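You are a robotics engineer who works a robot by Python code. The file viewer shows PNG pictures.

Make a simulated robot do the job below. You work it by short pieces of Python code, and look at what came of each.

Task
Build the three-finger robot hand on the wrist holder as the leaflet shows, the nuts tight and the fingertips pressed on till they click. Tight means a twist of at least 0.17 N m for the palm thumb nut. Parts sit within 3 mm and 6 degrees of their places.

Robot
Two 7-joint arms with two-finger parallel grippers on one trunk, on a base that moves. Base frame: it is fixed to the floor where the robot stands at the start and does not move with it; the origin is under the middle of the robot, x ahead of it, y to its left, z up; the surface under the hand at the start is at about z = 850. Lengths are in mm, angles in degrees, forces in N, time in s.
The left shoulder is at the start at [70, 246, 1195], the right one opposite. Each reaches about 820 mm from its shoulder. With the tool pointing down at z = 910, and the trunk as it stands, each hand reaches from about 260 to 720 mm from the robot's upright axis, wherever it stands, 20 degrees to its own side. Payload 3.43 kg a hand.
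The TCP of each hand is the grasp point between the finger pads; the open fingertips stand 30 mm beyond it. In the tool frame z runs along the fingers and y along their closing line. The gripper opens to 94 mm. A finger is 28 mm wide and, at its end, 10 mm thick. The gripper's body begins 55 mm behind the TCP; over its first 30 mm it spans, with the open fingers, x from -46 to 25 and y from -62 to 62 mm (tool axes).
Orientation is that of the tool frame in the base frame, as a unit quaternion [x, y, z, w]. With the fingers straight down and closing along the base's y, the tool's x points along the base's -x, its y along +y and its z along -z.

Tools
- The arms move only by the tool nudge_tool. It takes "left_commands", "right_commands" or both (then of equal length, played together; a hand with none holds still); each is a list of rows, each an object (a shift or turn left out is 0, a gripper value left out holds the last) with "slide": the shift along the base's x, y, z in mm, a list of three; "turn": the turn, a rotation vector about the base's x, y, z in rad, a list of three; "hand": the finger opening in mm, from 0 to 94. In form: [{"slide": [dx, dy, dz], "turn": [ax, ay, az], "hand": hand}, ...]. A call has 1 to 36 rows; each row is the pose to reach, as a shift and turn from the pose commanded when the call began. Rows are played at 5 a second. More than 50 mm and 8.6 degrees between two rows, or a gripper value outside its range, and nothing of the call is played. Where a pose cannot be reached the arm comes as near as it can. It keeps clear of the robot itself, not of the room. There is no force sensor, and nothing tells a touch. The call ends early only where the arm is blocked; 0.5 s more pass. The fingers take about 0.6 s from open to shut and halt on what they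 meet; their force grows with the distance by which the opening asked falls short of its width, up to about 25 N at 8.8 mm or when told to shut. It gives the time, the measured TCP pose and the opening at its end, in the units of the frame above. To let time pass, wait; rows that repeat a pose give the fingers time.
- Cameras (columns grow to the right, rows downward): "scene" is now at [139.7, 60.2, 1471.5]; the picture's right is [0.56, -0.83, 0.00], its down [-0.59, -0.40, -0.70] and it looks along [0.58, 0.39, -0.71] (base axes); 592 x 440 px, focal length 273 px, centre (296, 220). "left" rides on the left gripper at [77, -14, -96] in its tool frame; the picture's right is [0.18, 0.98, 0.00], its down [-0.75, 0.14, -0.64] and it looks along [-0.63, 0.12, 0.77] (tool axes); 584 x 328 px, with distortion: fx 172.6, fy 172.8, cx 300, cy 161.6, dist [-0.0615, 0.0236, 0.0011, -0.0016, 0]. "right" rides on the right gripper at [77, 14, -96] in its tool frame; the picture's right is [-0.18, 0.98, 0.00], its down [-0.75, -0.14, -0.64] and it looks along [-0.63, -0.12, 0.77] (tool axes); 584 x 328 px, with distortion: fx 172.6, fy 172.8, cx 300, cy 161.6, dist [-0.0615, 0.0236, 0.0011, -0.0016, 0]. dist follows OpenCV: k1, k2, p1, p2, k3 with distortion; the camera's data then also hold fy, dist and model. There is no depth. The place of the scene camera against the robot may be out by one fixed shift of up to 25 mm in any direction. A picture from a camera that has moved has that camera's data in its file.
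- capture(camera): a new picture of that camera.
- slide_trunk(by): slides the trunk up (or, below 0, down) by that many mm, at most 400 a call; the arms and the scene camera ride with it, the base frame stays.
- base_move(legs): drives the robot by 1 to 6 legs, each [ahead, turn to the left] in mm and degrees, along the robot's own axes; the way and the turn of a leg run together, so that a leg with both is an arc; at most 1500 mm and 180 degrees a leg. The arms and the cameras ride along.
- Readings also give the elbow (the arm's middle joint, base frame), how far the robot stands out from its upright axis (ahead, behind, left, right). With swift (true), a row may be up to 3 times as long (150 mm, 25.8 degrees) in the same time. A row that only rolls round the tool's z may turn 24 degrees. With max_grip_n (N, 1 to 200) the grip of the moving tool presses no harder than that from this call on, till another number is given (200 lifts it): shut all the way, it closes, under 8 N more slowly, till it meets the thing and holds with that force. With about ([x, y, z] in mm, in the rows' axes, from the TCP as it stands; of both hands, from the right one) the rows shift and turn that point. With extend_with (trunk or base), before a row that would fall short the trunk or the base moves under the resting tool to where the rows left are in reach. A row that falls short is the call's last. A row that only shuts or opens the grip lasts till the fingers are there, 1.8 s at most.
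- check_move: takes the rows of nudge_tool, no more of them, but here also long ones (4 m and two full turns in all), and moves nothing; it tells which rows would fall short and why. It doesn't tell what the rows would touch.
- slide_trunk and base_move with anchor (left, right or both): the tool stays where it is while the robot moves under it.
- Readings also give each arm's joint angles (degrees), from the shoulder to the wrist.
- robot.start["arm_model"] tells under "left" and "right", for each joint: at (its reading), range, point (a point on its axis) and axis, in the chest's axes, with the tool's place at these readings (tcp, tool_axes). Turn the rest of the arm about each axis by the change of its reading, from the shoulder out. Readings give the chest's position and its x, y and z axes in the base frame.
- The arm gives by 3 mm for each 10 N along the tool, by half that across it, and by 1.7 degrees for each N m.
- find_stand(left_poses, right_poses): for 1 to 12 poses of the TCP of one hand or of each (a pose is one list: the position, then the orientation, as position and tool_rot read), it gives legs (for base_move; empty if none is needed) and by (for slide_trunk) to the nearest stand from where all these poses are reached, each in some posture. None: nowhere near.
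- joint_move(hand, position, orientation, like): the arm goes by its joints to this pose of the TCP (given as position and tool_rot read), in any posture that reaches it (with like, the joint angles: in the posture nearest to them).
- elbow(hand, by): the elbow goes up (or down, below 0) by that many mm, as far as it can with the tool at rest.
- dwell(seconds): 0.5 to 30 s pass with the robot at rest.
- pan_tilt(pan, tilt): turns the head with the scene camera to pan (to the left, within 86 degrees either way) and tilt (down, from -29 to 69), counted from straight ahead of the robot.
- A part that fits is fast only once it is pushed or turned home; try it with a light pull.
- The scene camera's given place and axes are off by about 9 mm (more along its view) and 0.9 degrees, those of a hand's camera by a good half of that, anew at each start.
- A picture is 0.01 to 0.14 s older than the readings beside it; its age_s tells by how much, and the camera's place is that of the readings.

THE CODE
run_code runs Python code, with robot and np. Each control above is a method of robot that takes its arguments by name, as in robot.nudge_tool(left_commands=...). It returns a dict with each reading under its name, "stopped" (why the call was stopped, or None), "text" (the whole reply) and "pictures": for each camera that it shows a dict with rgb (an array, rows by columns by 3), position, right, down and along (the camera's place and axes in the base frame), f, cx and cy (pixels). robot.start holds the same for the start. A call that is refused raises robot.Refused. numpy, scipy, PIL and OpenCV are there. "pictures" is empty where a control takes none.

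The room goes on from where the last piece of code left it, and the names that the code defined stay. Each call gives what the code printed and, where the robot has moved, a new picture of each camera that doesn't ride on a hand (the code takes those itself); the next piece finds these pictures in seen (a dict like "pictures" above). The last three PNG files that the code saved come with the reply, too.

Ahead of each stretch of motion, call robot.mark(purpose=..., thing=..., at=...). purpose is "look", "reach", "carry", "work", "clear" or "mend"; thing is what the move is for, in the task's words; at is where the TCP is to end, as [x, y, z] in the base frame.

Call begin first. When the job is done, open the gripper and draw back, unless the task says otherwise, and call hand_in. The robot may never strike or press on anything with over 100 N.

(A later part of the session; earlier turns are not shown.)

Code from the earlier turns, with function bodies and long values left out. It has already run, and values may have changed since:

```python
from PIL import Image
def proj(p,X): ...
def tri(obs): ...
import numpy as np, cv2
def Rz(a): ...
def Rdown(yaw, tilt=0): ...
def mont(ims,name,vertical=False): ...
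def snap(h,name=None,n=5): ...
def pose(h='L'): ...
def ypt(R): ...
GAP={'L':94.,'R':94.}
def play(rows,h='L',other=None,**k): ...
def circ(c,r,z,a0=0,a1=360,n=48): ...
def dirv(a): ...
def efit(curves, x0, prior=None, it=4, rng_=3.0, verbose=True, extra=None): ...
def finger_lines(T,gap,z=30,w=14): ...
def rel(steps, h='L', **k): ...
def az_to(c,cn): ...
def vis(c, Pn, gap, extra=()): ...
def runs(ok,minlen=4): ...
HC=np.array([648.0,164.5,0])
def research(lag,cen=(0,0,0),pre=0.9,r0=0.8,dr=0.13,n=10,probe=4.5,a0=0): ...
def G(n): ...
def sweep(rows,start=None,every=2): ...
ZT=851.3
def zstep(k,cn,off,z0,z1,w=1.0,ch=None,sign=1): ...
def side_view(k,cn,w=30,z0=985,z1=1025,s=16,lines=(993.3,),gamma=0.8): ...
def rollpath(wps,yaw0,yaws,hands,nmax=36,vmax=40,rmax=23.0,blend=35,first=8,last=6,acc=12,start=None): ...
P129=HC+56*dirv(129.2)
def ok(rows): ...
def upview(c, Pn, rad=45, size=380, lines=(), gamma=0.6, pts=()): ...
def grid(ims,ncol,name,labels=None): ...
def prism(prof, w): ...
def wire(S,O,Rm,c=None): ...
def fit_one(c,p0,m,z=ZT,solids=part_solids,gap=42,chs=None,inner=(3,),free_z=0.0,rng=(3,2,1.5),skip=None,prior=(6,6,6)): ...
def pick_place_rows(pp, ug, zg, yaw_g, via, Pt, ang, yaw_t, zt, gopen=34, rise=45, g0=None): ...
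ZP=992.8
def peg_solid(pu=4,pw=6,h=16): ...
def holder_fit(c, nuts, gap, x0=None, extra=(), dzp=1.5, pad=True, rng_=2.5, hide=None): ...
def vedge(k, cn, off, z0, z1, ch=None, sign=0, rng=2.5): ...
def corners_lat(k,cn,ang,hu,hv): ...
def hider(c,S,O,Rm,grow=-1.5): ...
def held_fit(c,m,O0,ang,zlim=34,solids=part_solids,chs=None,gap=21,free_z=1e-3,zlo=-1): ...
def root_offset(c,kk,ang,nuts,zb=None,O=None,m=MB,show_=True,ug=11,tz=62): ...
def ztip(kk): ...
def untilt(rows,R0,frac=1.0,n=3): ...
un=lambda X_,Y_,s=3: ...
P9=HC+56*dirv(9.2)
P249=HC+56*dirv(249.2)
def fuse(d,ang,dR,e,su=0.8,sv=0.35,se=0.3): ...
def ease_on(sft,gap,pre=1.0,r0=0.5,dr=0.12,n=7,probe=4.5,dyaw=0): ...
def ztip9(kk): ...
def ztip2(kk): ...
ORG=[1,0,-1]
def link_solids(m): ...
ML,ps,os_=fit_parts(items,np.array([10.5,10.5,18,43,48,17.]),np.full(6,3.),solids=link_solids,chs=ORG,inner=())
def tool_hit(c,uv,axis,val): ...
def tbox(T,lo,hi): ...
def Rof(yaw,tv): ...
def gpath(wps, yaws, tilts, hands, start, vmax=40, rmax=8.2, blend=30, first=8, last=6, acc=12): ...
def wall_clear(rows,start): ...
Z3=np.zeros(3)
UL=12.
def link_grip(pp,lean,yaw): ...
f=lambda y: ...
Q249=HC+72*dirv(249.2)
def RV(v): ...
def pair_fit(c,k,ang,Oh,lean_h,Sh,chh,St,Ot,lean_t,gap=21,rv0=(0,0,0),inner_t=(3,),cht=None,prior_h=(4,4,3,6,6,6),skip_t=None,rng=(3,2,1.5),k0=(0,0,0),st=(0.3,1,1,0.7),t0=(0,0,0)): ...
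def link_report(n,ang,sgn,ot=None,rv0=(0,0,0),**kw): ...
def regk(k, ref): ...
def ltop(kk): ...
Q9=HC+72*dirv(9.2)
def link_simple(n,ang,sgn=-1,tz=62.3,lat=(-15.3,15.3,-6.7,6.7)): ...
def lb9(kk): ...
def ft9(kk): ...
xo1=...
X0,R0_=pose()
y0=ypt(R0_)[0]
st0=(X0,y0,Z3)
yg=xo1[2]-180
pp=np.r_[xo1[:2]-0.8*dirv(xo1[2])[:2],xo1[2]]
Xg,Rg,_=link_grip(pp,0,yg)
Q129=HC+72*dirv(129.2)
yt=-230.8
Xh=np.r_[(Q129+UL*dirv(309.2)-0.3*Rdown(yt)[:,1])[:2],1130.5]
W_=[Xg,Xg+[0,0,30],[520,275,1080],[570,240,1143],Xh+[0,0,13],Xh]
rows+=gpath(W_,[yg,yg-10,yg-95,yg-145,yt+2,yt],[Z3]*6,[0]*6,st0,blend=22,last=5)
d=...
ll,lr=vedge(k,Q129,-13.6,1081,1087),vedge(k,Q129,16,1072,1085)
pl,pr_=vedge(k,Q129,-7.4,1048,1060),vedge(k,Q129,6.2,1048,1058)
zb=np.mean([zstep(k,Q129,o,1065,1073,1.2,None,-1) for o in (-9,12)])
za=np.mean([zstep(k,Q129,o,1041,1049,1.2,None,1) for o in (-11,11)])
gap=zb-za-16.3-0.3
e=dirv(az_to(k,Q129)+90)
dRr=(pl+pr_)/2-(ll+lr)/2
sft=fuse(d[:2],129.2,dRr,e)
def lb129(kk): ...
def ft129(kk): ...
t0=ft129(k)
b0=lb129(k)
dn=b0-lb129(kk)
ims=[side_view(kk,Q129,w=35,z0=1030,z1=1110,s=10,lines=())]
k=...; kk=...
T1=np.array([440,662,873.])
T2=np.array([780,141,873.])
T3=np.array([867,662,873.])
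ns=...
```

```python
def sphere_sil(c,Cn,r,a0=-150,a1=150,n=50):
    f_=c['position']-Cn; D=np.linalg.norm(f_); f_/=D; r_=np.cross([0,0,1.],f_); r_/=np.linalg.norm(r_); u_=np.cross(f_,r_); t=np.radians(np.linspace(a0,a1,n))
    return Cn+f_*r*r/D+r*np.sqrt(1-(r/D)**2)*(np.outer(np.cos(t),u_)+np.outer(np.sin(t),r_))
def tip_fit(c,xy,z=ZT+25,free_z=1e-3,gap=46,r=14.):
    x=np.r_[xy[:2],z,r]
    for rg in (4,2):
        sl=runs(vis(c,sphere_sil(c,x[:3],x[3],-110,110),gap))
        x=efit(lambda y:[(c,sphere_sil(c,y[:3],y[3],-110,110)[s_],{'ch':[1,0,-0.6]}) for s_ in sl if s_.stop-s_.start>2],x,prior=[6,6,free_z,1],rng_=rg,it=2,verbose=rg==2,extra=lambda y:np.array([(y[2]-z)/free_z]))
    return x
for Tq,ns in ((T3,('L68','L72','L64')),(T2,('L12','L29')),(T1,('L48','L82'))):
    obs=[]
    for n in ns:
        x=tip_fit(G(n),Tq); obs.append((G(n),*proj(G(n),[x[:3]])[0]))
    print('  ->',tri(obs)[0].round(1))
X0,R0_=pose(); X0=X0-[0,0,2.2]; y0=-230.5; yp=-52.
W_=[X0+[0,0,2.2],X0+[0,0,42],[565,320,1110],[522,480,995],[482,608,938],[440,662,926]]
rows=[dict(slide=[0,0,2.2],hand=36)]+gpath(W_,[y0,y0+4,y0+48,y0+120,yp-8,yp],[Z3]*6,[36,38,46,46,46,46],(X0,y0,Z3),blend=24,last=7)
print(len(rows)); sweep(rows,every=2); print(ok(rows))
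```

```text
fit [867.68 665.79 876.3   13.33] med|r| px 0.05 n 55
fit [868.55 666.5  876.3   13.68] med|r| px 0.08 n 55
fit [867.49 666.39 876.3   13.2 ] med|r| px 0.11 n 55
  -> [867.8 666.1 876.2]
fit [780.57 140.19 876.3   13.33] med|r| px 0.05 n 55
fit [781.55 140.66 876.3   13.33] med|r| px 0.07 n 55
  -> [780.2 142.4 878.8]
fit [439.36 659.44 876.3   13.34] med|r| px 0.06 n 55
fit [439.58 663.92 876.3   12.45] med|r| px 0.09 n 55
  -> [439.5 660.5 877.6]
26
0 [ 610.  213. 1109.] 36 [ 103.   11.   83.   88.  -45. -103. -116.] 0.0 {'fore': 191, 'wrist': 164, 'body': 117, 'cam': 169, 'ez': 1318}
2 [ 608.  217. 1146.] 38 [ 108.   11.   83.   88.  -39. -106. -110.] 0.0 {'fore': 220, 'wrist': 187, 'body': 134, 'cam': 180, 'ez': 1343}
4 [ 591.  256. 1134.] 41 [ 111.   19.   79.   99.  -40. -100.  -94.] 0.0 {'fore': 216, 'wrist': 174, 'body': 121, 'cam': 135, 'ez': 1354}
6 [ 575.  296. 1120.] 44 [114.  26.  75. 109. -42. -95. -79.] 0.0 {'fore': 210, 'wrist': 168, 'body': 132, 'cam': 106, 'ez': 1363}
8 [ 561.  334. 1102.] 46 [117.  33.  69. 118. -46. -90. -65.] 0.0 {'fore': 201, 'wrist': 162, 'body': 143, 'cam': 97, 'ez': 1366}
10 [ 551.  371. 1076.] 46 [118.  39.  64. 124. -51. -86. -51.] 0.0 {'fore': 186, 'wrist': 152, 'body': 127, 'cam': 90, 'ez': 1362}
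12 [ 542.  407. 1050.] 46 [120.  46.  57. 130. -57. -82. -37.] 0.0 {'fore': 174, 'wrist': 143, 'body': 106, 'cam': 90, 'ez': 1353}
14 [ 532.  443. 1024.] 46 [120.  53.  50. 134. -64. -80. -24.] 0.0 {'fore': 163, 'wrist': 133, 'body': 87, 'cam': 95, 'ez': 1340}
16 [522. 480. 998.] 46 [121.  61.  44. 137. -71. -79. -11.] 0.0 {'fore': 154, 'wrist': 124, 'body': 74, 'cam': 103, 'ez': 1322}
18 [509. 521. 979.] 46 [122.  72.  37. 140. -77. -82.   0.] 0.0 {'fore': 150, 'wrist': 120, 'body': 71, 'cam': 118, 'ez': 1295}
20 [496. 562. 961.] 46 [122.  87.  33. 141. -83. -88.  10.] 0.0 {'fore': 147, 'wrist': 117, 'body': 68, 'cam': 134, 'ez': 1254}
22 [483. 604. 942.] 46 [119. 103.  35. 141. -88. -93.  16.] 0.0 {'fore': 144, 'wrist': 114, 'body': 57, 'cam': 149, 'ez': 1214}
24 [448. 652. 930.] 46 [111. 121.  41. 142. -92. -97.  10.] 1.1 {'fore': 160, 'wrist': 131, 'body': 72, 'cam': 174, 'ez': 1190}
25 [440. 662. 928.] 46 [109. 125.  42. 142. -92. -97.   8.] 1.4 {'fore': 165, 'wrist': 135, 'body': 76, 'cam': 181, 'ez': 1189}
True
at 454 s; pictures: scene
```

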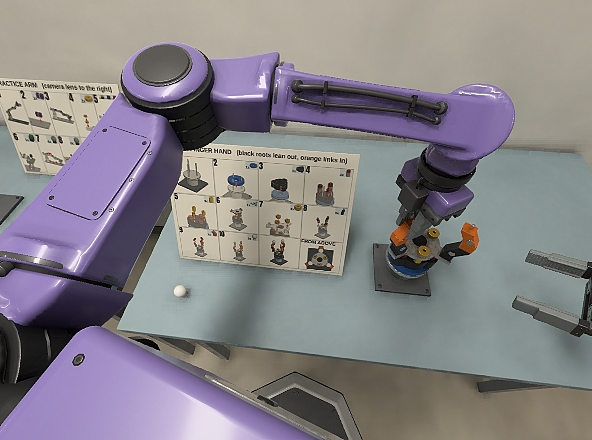

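```python
robot.mark(purpose='reach',thing='white fingertip',at=[440,662,926])
X,R=play(rows); c=snap('L','L87',7); k=snap('R','R87',7)
x=tip_fit(c,T1,z=877.3); xt1=x; print(((x[:3]-X)@R).round(1))
mont([upview(c,x[:3],50,700,gamma=0.9,lines=[sphere_sil(c,x[:3],x[3])]+finger_lines(c['T'],46)),side_view(k,HC,w=85,z0=975,z1=1130,s=5,lines=())],'a.png')
```

```text
t 459.5 stopped None | TCP [439.77 661.15 923.83] (-52.16, [-0.08, -0.34]) gap 46.0 | q [110.6, 126.7, 40.7, 141.8, -93.7, -96.7, 7.0] elbow [143.8, 805.7, 1184.9] chest [158.0, 310.0, 1259.9]
fit [438.78 661.8  877.3   13.33] med|r| px 0.15 n 55
[ 1.3 -0.2 46.5]
at 459 s; pictures: scene, a.png
```

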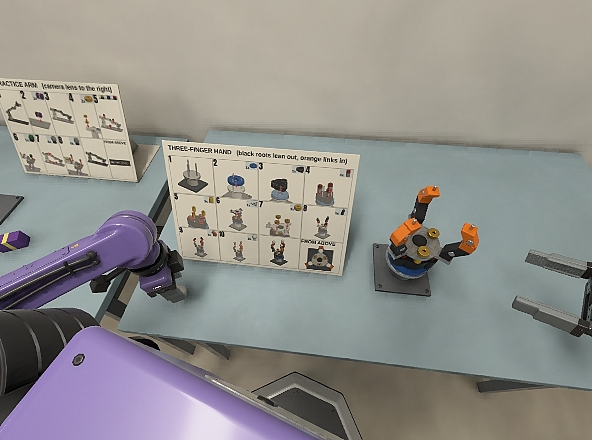

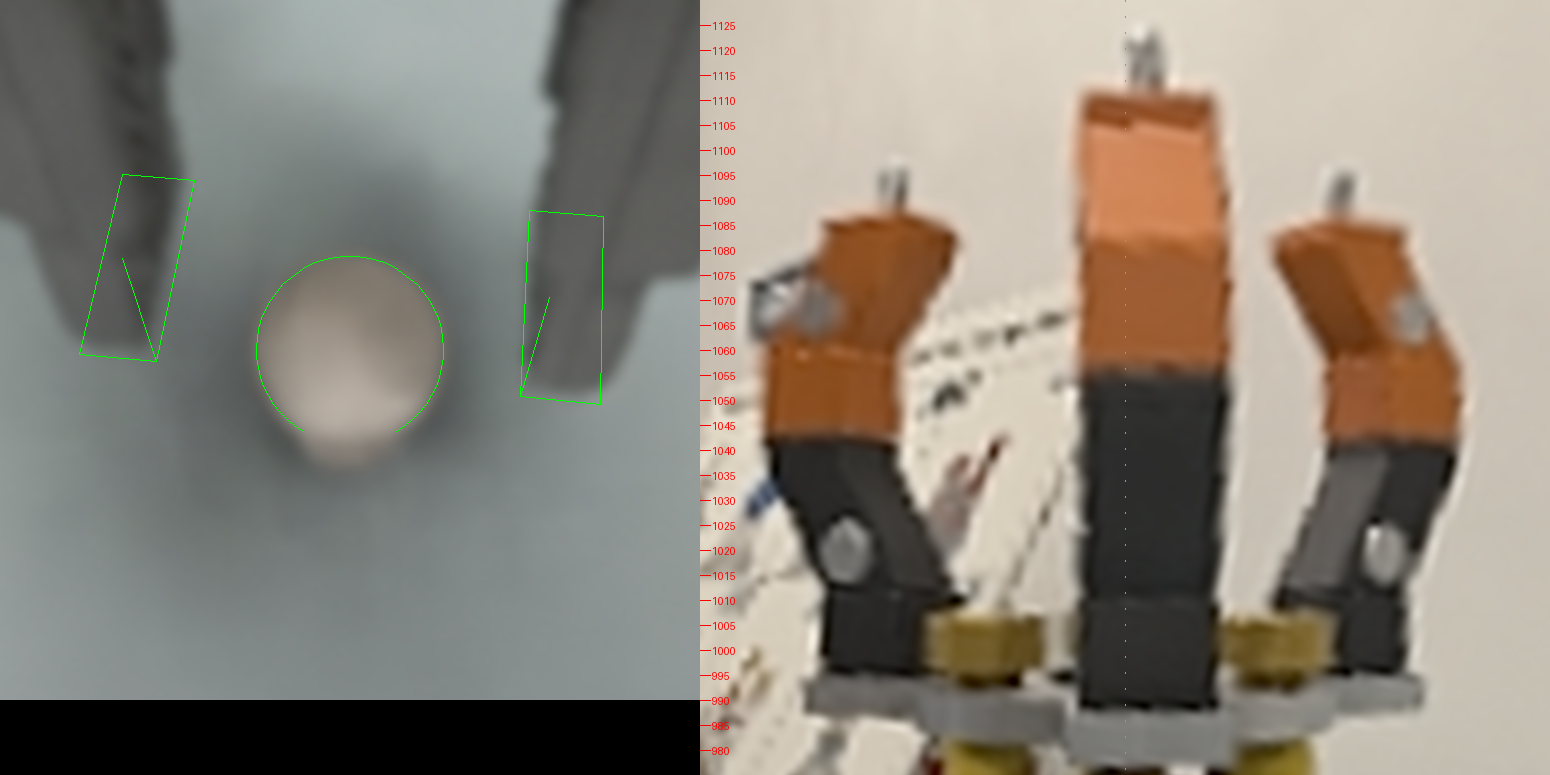

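```python
X0,R0_=pose(); y0=ypt(R0_)[0]
Xg=np.r_[xt1[:2]-0.35*R0_[:2,1],896.0]
rows=rollpath([X0,Xg+[0,0,14],Xg],y0,[y0]*3,[46,42,36],vmax=14,first=6,last=4,blend=5)
robot.mark(purpose='reach',thing='white fingertip',at=Xg.round(0).tolist())
X,R=play(untilt(rows,R0_,0.5)); c=snap('L','L88',7)
x=tip_fit(c,xt1,z=877.3,gap=34); bt=(x[:3]-X)@R; print(bt.round(2))
upview(c,x[:3],40,700,gamma=0.9,lines=[sphere_sil(c,x[:3],x[3])]+finger_lines(c['T'],36)).save('a.png')
```

```text
t 460.6 stopped None | TCP [437.73 662.23 896.54] (-52.22, [-0.26, 0.21]) gap 35.8 | q [112.2, 125.7, 34.6, 139.2, -99.4, -92.9, 6.2] elbow [148.5, 805.1, 1178.4] chest [157.3, 311.0, 1258.1]
fit [439.87 662.03 877.3   12.75] med|r| px 0.20 n 39
[-1.58  1.59 19.23]
at 461 s; pictures: scene, a.png
```

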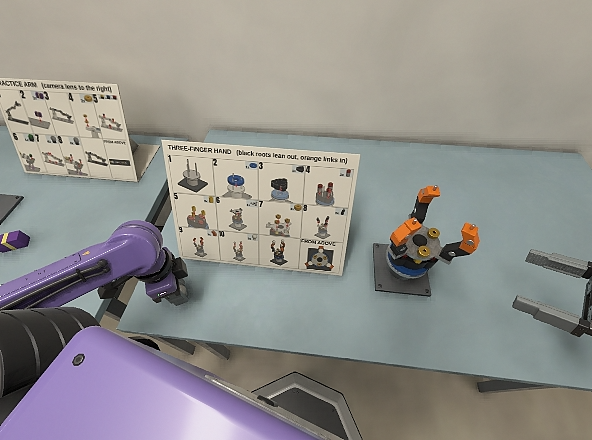

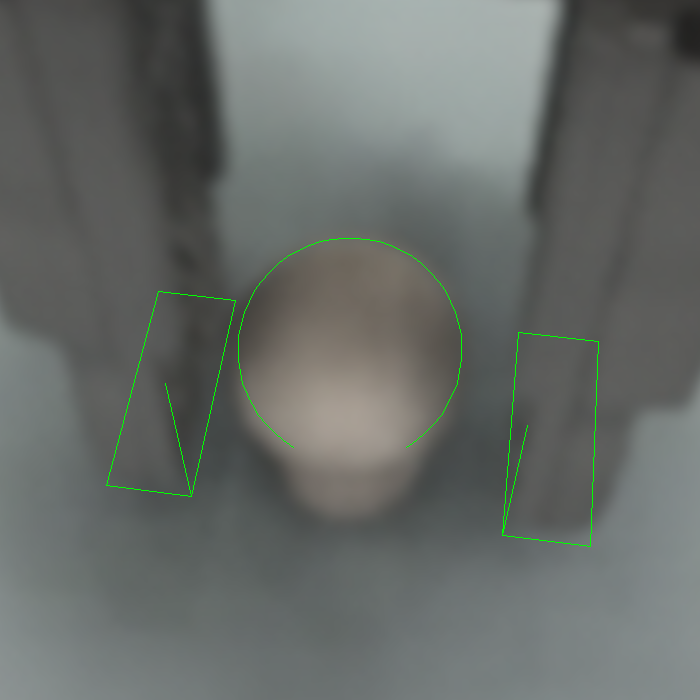

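```python
X0,R0_=pose(); y0=ypt(R0_)[0]
sh=(R0_@[-0.5,1.3,0])*[1,1,0]; Xg=X0+sh
rows=[dict(slide=sh.round(2).tolist(),hand=32),dict(slide=sh.round(2).tolist(),hand=0)]
yt=-50.8; Xh=np.r_[(P129-0.35*Rdown(yt)[:,1])[:2],1152.5]
rows+=rollpath([Xg,Xg+[3,-3,22],[484,606,940],[524,480,1003],[565,325,1130],[598,232,1168],Xh+[0,0,12],Xh],y0,[y0,y0,y0,y0,yt,yt,yt,yt],[0]*8,start=X0,blend=22,last=5)
print(len(rows))
if ok(rows):
    robot.mark(purpose='carry',thing='white fingertip',at=Xh.round(0).tolist())
    X,R=play(rows); c=snap('L','L89',7); k=snap('R','R89',9)
    mont([upview(c,np.r_[P129[:2],1100],45,800,gamma=0.8,lines=wire(link_solids(ML),np.r_[Q129[:2],ZP+52],Rz(309.2),c)+[sphere_sil(c,X+R@[0,0.35,19],13.5)]),side_view(k,P129,w=30,z0=1075,z1=1150,s=11,lines=())],'a.png')
```

```text
19
t 465.4 stopped None | TCP [ 611.71  208.53 1152.92] (-50.48, [0.06, 0.16]) gap 25.8 | q [123.4, 5.4, 66.2, 85.3, -27.2, -90.6, 51.0] elbow [501.4, 519.5, 1407.0] chest [157.3, 311.3, 1257.9]
at 465 s; pictures: scene, a.png
```

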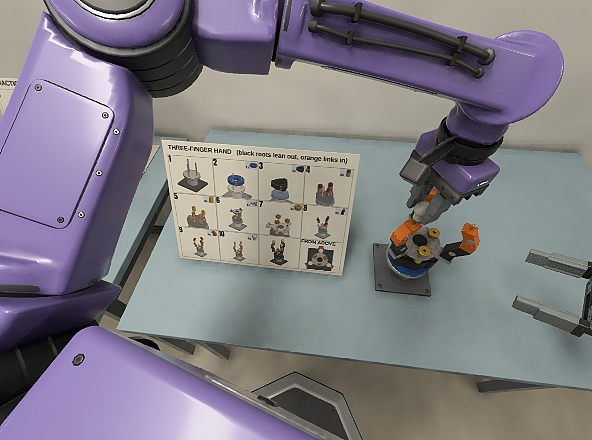

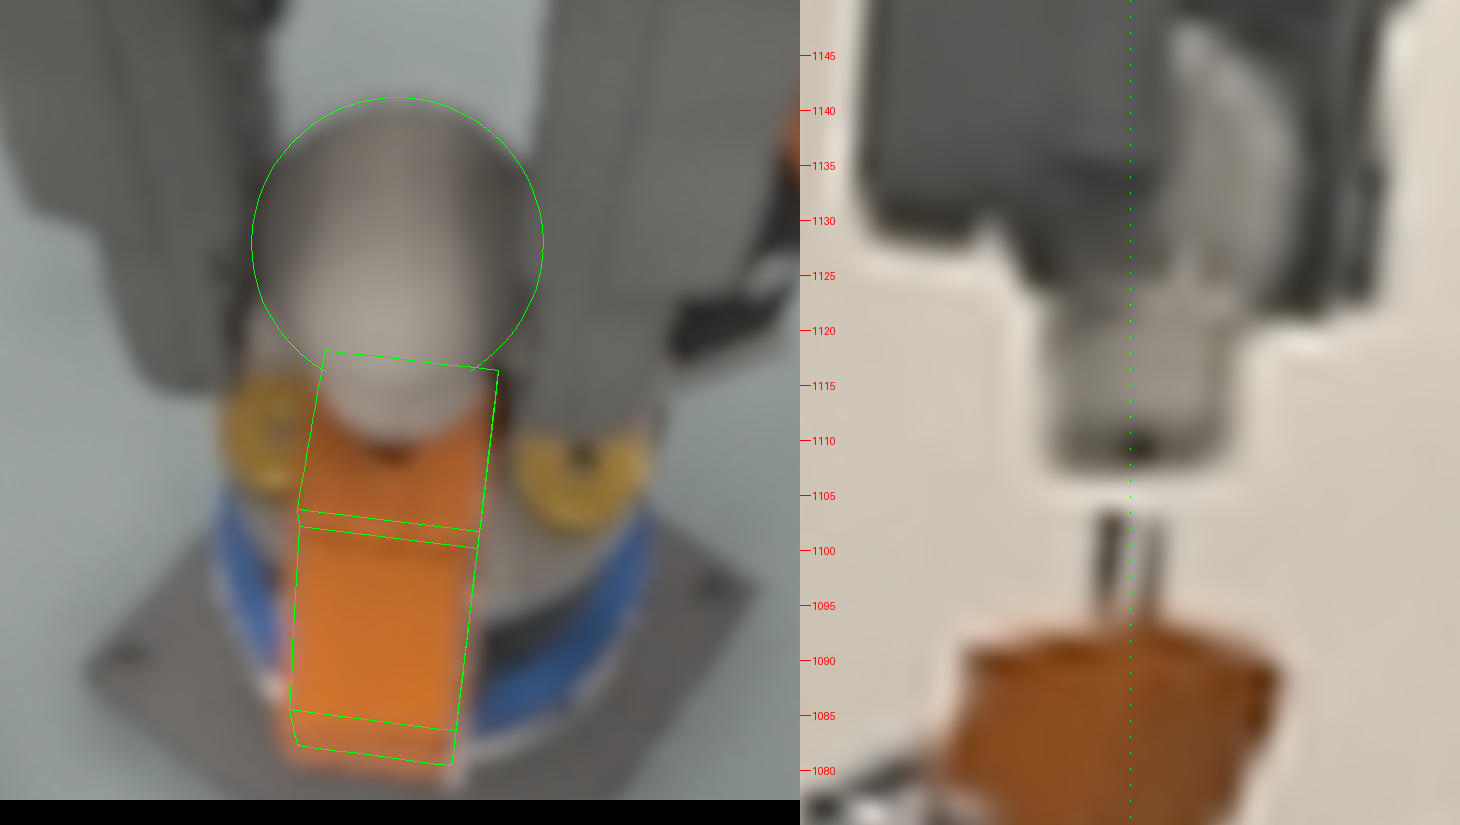

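```python
def tip_offset(n,ang,tz=44.7,zs=(1111,1119),zp=(1095,1102),ref=None):
    c=G('L'+n); k=G('R'+n); X,R=c['T']; u=dirv(ang); Pp_=HC+56*u; Q=HC+72*u; e=dirv(az_to(k,Pp_)+90)
    # watcher
    o0=((X-Pp_)@e)
    sl,sr=vedge(k,Pp_,o0-8.5,*zs,rng=3.5,sign=-1),vedge(k,Pp_,o0+8.5,*zs,rng=3.5,sign=1); pl,pr_=vedge(k,Pp_,-3,*zp,rng=2.5,sign=-1),vedge(k,Pp_,3.2,*zp,rng=2.5,sign=1)
    sc,pc=(sl+sr)/2,(pl+pr_)/2; f_=dirv(az_to(k,Pp_))
    zb=zstep(k,Pp_-8.3*f_,sc,1104,1114,2.5,None,-1); zt=zstep(k,Pp_+2*f_,pc,1099,1106,2.5,None,1); gap=zb-zt-0.5
    print('watcher: stem %.2f %.2f pin %.2f %.2f -> shift %.2f along e; stem bottom %.1f pin top %.1f gap %.1f'%(sl,sr,pl,pr_,pc-sc,zb,zt,gap))
    # own camera
    Bc=X+R@[0,0.35,19]; Sb=X+R@[0,0.35,tz]; o=c['position']
    def hid(Pw):
        dd=Pw-o; dd/=np.linalg.norm(dd,axis=1)[:,None]; out=np.zeros(len(Pw),bool)
        for Cn,r in ((Bc,15.5),(Sb,10.5),((Sb+Bc)/2,11)): out|=np.linalg.norm(np.cross(dd,Cn-o),axis=1)<r
        return out
    zl=Sb[2]-gap-11-45
    xl=fit_one(c,np.r_[Q[:2],ang+180],ML,z=zl,solids=link_solids,chs=ORG,inner=(),gap=24,skip=lambda Pn,Pw:hid(Pw),prior=(4,4,0.5),rng=(3.5,2.5,1.5))
    a=az_to(c,Sb); xs=efit(lambda y:[(c,circ(y,8.5,Sb[2],a-50,a+50,16),{'ch':ORG})],Sb[:2],prior=[1.0,1.0],rng_=2.5)
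    pin=xl[:2]+16*dirv(xl[2])[:2]; d=pin-xs; print('own: stem in tool',((np.r_[xs,Sb[2]]-X)@R).round(2),'shift',d.round(2),'tool y %.2f'%(d@R[:2,1]),'along e %.2f'%(d@e[:2]))
    mont([upview(c,np.r_[Pp_[:2],1100],45,800,gamma=0.8,lines=wire(link_solids(ML),np.r_[xl[:2],zl],Rz(xl[2]),c)+[circ(xs,8.5,Sb[2]),circ(pin,3,zl+45)]),side_view(k,Pp_,w=30,z0=1075,z1=1150,s=11,lines=())],'a.png')
    return fuse(d,ypt(R)[0],pc-sc,e),gap
sft,gap=tip_offset('89',129.2)
```

```text
watcher: stem -8.20 9.65 pin -3.36 3.24 -> shift -0.78 along e; stem bottom 1109.2 pin top 1102.9 gap 5.8
fit [601.24 222.53 308.53   0.  ] med|r| px 0.17 n 127
fit [611.75 209.03] med|r| px 0.17 n 18
own: stem in tool [ 0.29  0.23 44.7 ] shift [-0.54  0.98] tool y 0.20 along e -0.79
fused [-0.54  0.97]
at 465 s; pictures: a.png
```

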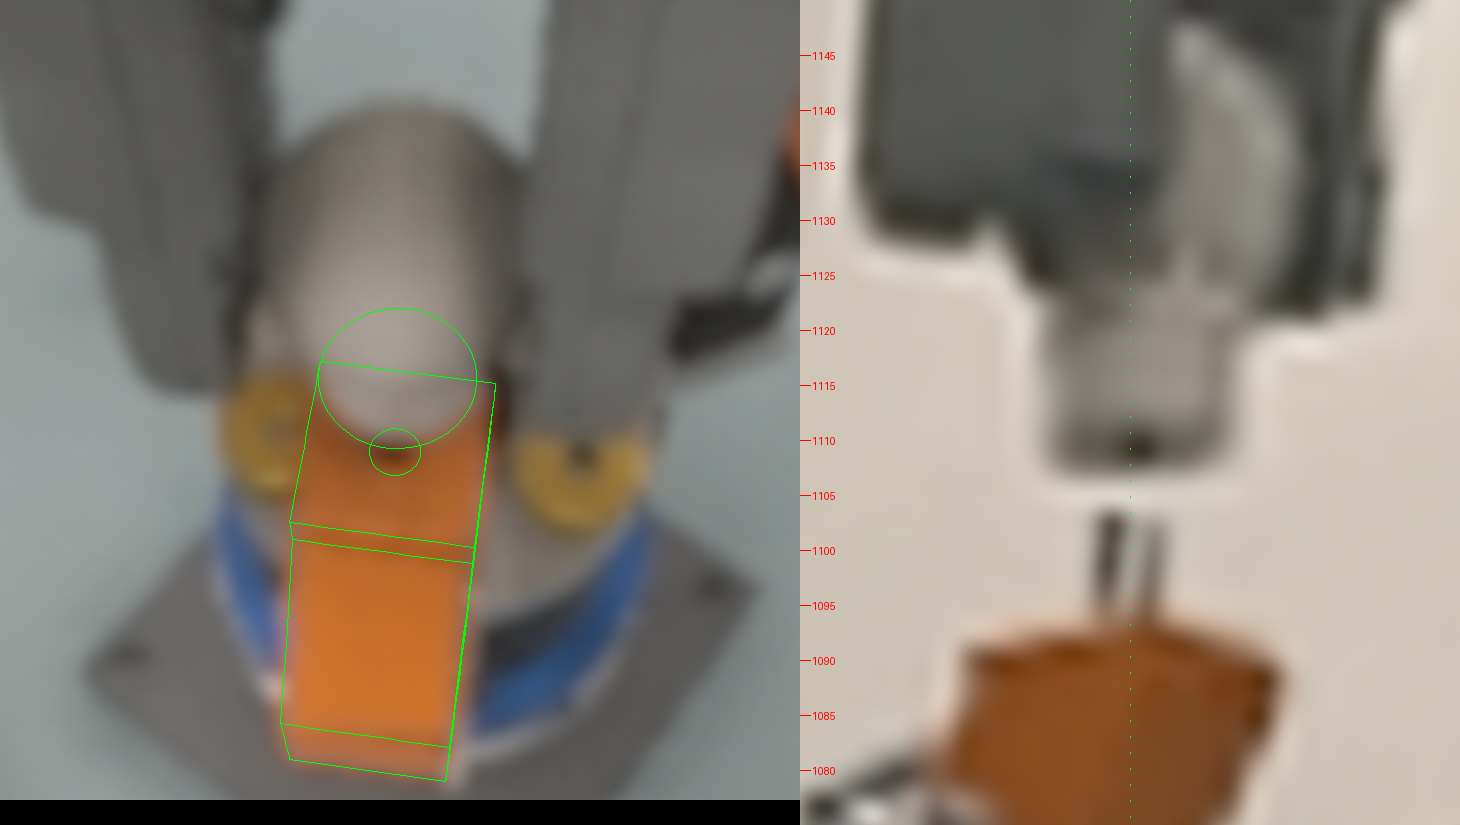

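```python
import inspect
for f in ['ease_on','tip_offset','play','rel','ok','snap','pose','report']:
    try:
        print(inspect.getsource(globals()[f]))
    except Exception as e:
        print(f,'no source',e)
print(sft,gap,GAP,pose('L'))
print(P9,P129,P249,Q9,Q129,Q249)
```

```text
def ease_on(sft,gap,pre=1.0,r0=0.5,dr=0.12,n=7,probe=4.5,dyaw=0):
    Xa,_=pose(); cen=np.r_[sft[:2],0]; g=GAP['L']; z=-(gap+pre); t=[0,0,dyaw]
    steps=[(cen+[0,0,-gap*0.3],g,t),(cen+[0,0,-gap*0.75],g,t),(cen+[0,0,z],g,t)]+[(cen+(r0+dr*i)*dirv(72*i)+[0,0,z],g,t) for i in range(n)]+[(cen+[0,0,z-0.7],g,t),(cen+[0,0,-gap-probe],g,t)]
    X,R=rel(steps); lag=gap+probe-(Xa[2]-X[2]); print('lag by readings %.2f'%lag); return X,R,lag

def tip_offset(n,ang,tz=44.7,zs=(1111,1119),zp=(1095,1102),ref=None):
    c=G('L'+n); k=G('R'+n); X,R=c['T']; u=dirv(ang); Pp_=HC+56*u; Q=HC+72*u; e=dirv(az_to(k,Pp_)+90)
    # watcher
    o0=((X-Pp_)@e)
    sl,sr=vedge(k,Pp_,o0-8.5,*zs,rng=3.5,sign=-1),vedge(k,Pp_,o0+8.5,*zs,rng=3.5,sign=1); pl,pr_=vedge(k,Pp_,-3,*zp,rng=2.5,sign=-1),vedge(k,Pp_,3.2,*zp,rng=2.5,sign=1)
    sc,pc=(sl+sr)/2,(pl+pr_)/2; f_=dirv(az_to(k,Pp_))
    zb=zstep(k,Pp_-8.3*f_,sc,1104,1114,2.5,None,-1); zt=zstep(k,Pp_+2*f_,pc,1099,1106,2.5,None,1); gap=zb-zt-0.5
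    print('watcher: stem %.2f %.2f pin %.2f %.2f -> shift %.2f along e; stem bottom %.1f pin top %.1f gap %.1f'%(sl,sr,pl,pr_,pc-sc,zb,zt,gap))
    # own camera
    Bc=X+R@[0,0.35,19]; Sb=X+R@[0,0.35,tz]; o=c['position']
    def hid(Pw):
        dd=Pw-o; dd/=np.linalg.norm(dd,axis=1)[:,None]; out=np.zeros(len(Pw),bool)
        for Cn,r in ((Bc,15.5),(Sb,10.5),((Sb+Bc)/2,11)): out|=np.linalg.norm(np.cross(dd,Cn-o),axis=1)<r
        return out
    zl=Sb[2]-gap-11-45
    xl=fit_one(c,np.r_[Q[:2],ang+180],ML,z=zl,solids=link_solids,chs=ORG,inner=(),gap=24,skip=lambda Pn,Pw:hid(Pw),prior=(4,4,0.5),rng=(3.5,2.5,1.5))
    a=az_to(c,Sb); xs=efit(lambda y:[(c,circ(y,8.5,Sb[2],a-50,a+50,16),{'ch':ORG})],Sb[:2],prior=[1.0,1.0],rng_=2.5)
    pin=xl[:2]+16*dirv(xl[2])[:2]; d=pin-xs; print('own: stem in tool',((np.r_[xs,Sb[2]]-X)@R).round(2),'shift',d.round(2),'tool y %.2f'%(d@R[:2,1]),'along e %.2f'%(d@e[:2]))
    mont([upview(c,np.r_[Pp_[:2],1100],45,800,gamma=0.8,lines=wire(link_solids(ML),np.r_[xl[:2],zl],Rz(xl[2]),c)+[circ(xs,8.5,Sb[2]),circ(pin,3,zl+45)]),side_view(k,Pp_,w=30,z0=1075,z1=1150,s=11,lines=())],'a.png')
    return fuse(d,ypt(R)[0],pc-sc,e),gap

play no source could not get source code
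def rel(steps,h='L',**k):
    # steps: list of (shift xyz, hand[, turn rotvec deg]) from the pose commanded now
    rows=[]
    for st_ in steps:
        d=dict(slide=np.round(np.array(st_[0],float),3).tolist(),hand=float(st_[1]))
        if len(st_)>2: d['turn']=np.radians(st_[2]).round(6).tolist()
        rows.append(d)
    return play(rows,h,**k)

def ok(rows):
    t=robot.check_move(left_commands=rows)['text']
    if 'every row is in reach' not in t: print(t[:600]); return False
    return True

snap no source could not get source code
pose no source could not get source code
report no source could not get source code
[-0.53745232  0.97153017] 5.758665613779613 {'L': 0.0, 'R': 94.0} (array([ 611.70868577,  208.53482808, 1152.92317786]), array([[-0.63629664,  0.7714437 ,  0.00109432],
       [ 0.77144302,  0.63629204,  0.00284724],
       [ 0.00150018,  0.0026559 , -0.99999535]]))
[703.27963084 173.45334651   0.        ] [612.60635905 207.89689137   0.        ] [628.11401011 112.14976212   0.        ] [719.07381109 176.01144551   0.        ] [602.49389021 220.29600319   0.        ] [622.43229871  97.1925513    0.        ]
at 465 s; pictures: none, as the robot has not moved
```

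```python
print(tip_offset('89',129.2))
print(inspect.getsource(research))
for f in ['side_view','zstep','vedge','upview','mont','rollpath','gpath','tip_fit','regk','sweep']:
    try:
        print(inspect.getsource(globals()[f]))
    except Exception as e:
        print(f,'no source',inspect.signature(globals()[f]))
```

```text
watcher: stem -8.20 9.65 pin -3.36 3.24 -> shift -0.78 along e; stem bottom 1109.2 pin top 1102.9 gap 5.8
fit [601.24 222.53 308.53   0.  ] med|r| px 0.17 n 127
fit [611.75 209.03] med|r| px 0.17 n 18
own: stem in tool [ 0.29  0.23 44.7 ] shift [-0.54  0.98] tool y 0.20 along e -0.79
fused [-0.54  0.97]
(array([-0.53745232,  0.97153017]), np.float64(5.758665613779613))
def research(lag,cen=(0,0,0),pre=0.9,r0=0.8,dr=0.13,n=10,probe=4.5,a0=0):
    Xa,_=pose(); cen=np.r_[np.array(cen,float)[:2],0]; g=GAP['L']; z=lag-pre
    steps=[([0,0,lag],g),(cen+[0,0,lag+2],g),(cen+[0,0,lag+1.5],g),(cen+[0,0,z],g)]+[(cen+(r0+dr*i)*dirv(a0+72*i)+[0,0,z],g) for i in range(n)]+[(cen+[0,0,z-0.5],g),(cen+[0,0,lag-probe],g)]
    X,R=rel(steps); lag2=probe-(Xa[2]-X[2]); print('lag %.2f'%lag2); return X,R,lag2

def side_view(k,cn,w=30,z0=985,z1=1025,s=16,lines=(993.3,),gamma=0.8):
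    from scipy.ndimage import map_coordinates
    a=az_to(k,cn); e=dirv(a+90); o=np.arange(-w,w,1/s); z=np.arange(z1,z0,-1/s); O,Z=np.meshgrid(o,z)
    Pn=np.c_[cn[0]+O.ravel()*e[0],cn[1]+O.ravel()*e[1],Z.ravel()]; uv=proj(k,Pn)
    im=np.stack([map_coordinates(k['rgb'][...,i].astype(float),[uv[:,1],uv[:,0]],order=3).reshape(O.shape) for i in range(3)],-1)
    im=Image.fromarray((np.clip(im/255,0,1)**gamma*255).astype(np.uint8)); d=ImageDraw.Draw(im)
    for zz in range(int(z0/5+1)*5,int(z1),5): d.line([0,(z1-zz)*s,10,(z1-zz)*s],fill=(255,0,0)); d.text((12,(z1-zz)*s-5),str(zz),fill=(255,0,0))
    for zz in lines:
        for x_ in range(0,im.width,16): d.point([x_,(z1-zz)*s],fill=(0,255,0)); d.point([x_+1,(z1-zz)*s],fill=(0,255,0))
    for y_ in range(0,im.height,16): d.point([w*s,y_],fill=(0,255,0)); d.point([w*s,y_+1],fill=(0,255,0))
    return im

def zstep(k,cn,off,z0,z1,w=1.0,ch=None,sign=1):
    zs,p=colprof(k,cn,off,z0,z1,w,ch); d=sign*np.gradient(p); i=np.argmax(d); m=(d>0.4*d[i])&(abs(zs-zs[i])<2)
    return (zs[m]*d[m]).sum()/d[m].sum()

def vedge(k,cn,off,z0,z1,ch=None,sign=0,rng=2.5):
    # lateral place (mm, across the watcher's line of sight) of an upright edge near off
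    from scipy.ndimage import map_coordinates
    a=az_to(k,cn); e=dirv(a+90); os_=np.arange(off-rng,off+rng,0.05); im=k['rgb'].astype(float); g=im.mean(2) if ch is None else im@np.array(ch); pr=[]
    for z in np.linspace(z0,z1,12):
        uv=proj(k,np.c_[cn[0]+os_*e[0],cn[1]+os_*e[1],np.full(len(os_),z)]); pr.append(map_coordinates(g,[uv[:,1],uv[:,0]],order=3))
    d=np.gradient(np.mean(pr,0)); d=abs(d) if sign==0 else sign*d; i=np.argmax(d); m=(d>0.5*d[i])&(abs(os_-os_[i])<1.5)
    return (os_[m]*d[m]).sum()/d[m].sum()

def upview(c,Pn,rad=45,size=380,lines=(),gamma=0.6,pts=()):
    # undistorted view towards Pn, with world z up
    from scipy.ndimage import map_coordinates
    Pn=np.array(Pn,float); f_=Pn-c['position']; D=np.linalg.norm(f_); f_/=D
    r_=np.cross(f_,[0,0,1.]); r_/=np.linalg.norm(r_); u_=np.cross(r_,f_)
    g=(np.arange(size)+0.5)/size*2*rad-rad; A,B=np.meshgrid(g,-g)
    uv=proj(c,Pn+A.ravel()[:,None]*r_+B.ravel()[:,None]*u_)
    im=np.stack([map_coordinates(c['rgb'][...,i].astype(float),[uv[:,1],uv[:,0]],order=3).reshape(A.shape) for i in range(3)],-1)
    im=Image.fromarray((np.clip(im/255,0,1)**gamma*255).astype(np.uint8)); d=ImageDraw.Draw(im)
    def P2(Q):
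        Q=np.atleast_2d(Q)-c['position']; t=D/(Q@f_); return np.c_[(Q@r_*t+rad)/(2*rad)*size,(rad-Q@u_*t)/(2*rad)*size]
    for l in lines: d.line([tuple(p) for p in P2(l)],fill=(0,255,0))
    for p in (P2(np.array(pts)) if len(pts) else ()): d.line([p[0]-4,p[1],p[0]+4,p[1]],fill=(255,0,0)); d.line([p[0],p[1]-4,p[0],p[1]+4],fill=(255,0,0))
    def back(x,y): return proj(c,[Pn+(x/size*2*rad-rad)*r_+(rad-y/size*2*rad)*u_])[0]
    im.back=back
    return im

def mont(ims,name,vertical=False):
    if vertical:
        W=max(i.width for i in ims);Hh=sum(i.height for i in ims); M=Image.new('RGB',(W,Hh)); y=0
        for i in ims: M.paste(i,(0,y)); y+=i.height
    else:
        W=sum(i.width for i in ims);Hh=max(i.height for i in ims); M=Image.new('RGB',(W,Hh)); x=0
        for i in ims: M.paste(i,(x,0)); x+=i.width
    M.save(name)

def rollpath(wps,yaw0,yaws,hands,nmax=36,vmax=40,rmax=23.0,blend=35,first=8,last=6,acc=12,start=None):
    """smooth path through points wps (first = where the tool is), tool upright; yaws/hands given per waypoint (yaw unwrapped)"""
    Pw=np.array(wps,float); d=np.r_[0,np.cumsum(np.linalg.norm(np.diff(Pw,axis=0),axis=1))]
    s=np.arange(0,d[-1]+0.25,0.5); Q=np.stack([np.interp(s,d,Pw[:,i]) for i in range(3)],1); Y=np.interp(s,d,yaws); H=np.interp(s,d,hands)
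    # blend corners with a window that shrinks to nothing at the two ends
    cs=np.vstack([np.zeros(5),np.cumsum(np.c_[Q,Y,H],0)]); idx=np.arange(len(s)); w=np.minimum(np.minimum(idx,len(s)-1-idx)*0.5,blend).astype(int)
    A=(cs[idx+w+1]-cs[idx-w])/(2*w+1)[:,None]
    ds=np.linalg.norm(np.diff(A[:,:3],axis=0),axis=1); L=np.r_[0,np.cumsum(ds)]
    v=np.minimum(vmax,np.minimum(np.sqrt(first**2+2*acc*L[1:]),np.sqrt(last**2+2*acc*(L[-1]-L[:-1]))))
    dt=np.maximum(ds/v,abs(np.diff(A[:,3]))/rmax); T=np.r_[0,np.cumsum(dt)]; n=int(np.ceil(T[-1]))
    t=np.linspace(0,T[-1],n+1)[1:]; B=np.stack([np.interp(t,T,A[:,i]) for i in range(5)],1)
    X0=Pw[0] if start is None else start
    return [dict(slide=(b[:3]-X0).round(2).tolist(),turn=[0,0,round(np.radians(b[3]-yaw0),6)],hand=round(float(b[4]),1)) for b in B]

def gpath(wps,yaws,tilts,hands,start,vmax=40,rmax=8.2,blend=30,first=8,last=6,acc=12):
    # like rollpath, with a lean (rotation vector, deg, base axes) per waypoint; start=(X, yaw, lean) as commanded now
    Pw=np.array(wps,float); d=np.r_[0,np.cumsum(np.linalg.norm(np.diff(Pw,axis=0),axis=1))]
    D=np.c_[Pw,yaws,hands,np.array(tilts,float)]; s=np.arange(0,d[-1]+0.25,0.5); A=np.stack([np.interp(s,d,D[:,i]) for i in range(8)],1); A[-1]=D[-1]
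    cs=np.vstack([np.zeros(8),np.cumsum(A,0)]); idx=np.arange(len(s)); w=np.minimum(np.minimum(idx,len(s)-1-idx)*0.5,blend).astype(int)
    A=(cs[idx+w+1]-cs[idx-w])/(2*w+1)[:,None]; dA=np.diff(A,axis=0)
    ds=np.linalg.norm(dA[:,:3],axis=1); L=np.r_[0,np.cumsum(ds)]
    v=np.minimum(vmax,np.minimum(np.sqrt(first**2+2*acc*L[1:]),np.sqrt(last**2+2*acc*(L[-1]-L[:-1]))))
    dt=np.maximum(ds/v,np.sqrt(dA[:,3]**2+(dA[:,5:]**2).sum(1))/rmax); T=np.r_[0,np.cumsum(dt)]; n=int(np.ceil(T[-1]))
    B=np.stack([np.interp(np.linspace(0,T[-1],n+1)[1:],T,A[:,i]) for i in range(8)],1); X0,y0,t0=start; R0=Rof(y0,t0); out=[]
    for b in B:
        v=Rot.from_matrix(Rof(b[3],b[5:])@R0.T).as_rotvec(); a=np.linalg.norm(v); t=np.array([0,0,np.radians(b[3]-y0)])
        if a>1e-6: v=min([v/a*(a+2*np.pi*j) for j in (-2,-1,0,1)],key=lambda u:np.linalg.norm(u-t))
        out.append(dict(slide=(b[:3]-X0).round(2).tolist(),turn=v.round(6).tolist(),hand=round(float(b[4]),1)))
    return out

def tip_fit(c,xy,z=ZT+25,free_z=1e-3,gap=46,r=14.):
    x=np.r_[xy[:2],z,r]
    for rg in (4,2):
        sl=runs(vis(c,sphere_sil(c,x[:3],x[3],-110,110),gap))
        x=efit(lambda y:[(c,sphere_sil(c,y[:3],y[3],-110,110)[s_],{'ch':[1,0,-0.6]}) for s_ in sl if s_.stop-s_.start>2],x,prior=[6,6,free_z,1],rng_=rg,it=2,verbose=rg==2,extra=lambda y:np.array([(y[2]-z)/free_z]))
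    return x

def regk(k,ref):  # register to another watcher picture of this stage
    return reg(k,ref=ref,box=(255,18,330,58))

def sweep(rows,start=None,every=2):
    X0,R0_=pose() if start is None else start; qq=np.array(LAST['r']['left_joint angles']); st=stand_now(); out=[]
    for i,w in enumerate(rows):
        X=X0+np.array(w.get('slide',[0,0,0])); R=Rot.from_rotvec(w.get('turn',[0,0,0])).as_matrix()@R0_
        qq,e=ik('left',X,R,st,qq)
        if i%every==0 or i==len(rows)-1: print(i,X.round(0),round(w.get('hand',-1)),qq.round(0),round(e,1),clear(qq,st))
at 465 s; pictures: a.png
```

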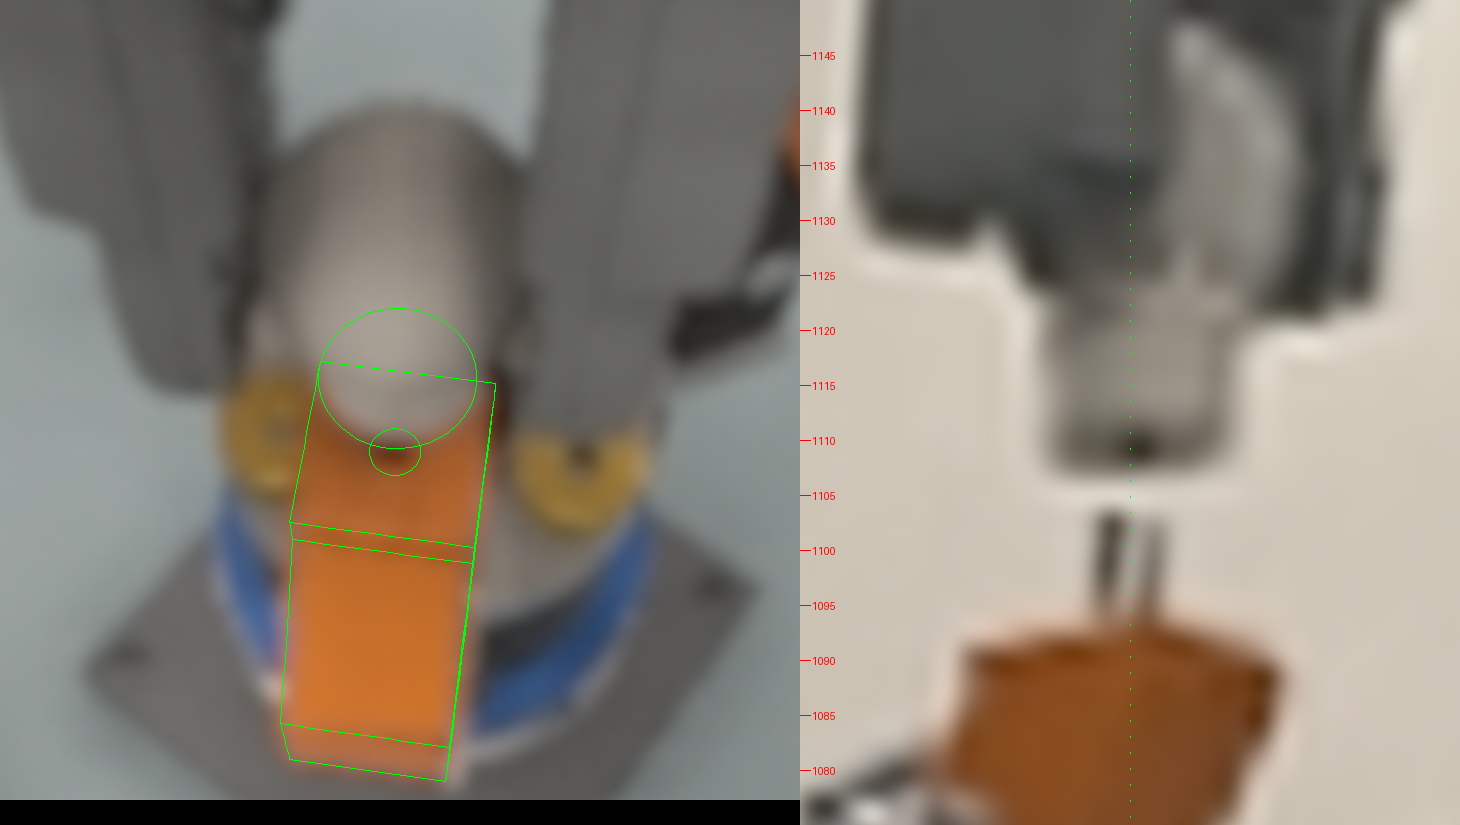

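```python
robot.mark(purpose='carry',thing='white fingertip',at=[611.2,209.5,1142.6])
X,R,lag=ease_on(sft,gap,pre=0.8,r0=0.35,dr=0.1,n=5,probe=3.5)
c=snap('L','L90',2); k=snap('R','R90',2)
c=G('L90');k=G('R90')
mont([upview(c,np.r_[P129[:2],1100],45,800,gamma=0.8),side_view(k,P129,w=30,z0=1075,z1=1150,s=11,lines=())],'a.png')
print(X,ypt(R))
```

```text
t 467.8 stopped None | TCP [ 612.91  206.76 1148.15] (-50.49, [0.19, -0.06]) gap 25.8 | q [123.1, 5.4, 65.6, 85.7, -28.1, -89.4, 50.7] elbow [502.3, 521.4, 1406.7] chest [155.9, 310.2, 1258.2]
lag by readings 4.48
[ 612.91198811  206.75825984 1148.14791966] (-50.49, [0.19, -0.06])
at 468 s; pictures: scene, a.png
```

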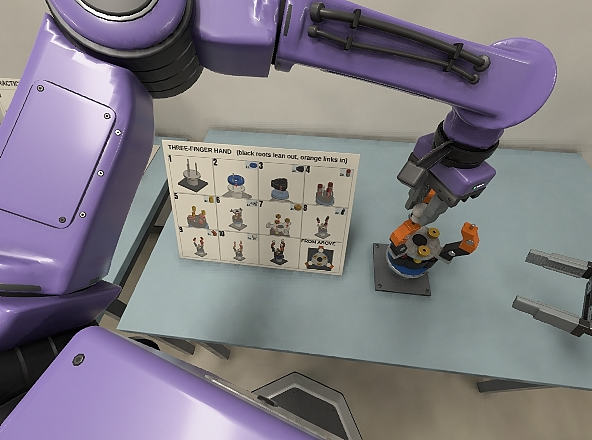

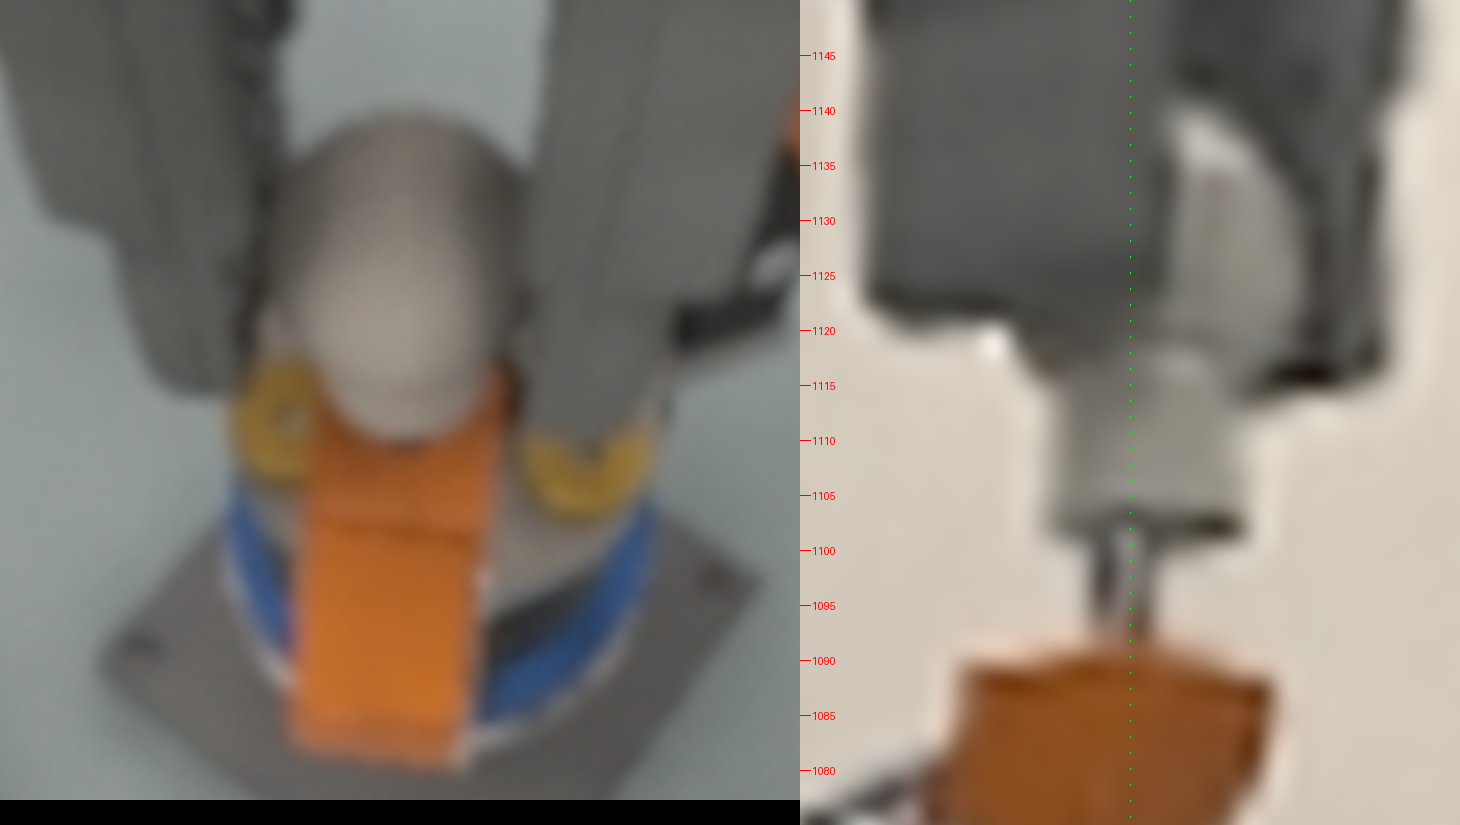

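```python
k0=G('R89');k1=G('R90')
print(k0['position'],k1['position'],k0['along'],k1['along'])
a=Image.fromarray(k0['rgb']).resize((1168,656),Image.BICUBIC); b=Image.fromarray(k1['rgb']).resize((1168,656),Image.BICUBIC)
mont([a,b],'b.png',vertical=True)
print(G('L89')['T'][0],G('L90')['T'][0])
```

```text
[ 518.87833407 -118.97671307 1015.78259041] [ 518.86840846 -118.37892032 1014.08331461] [0.4323141  0.82216387 0.37033917] [0.43116748 0.82219845 0.37159698]
(k, ref='R30', box=(255, 18, 330, 58))
[ 611.70868577  208.53482808 1152.92317786] [ 612.91198811  206.75825984 1148.14791966]
at 468 s; pictures: b.png
```

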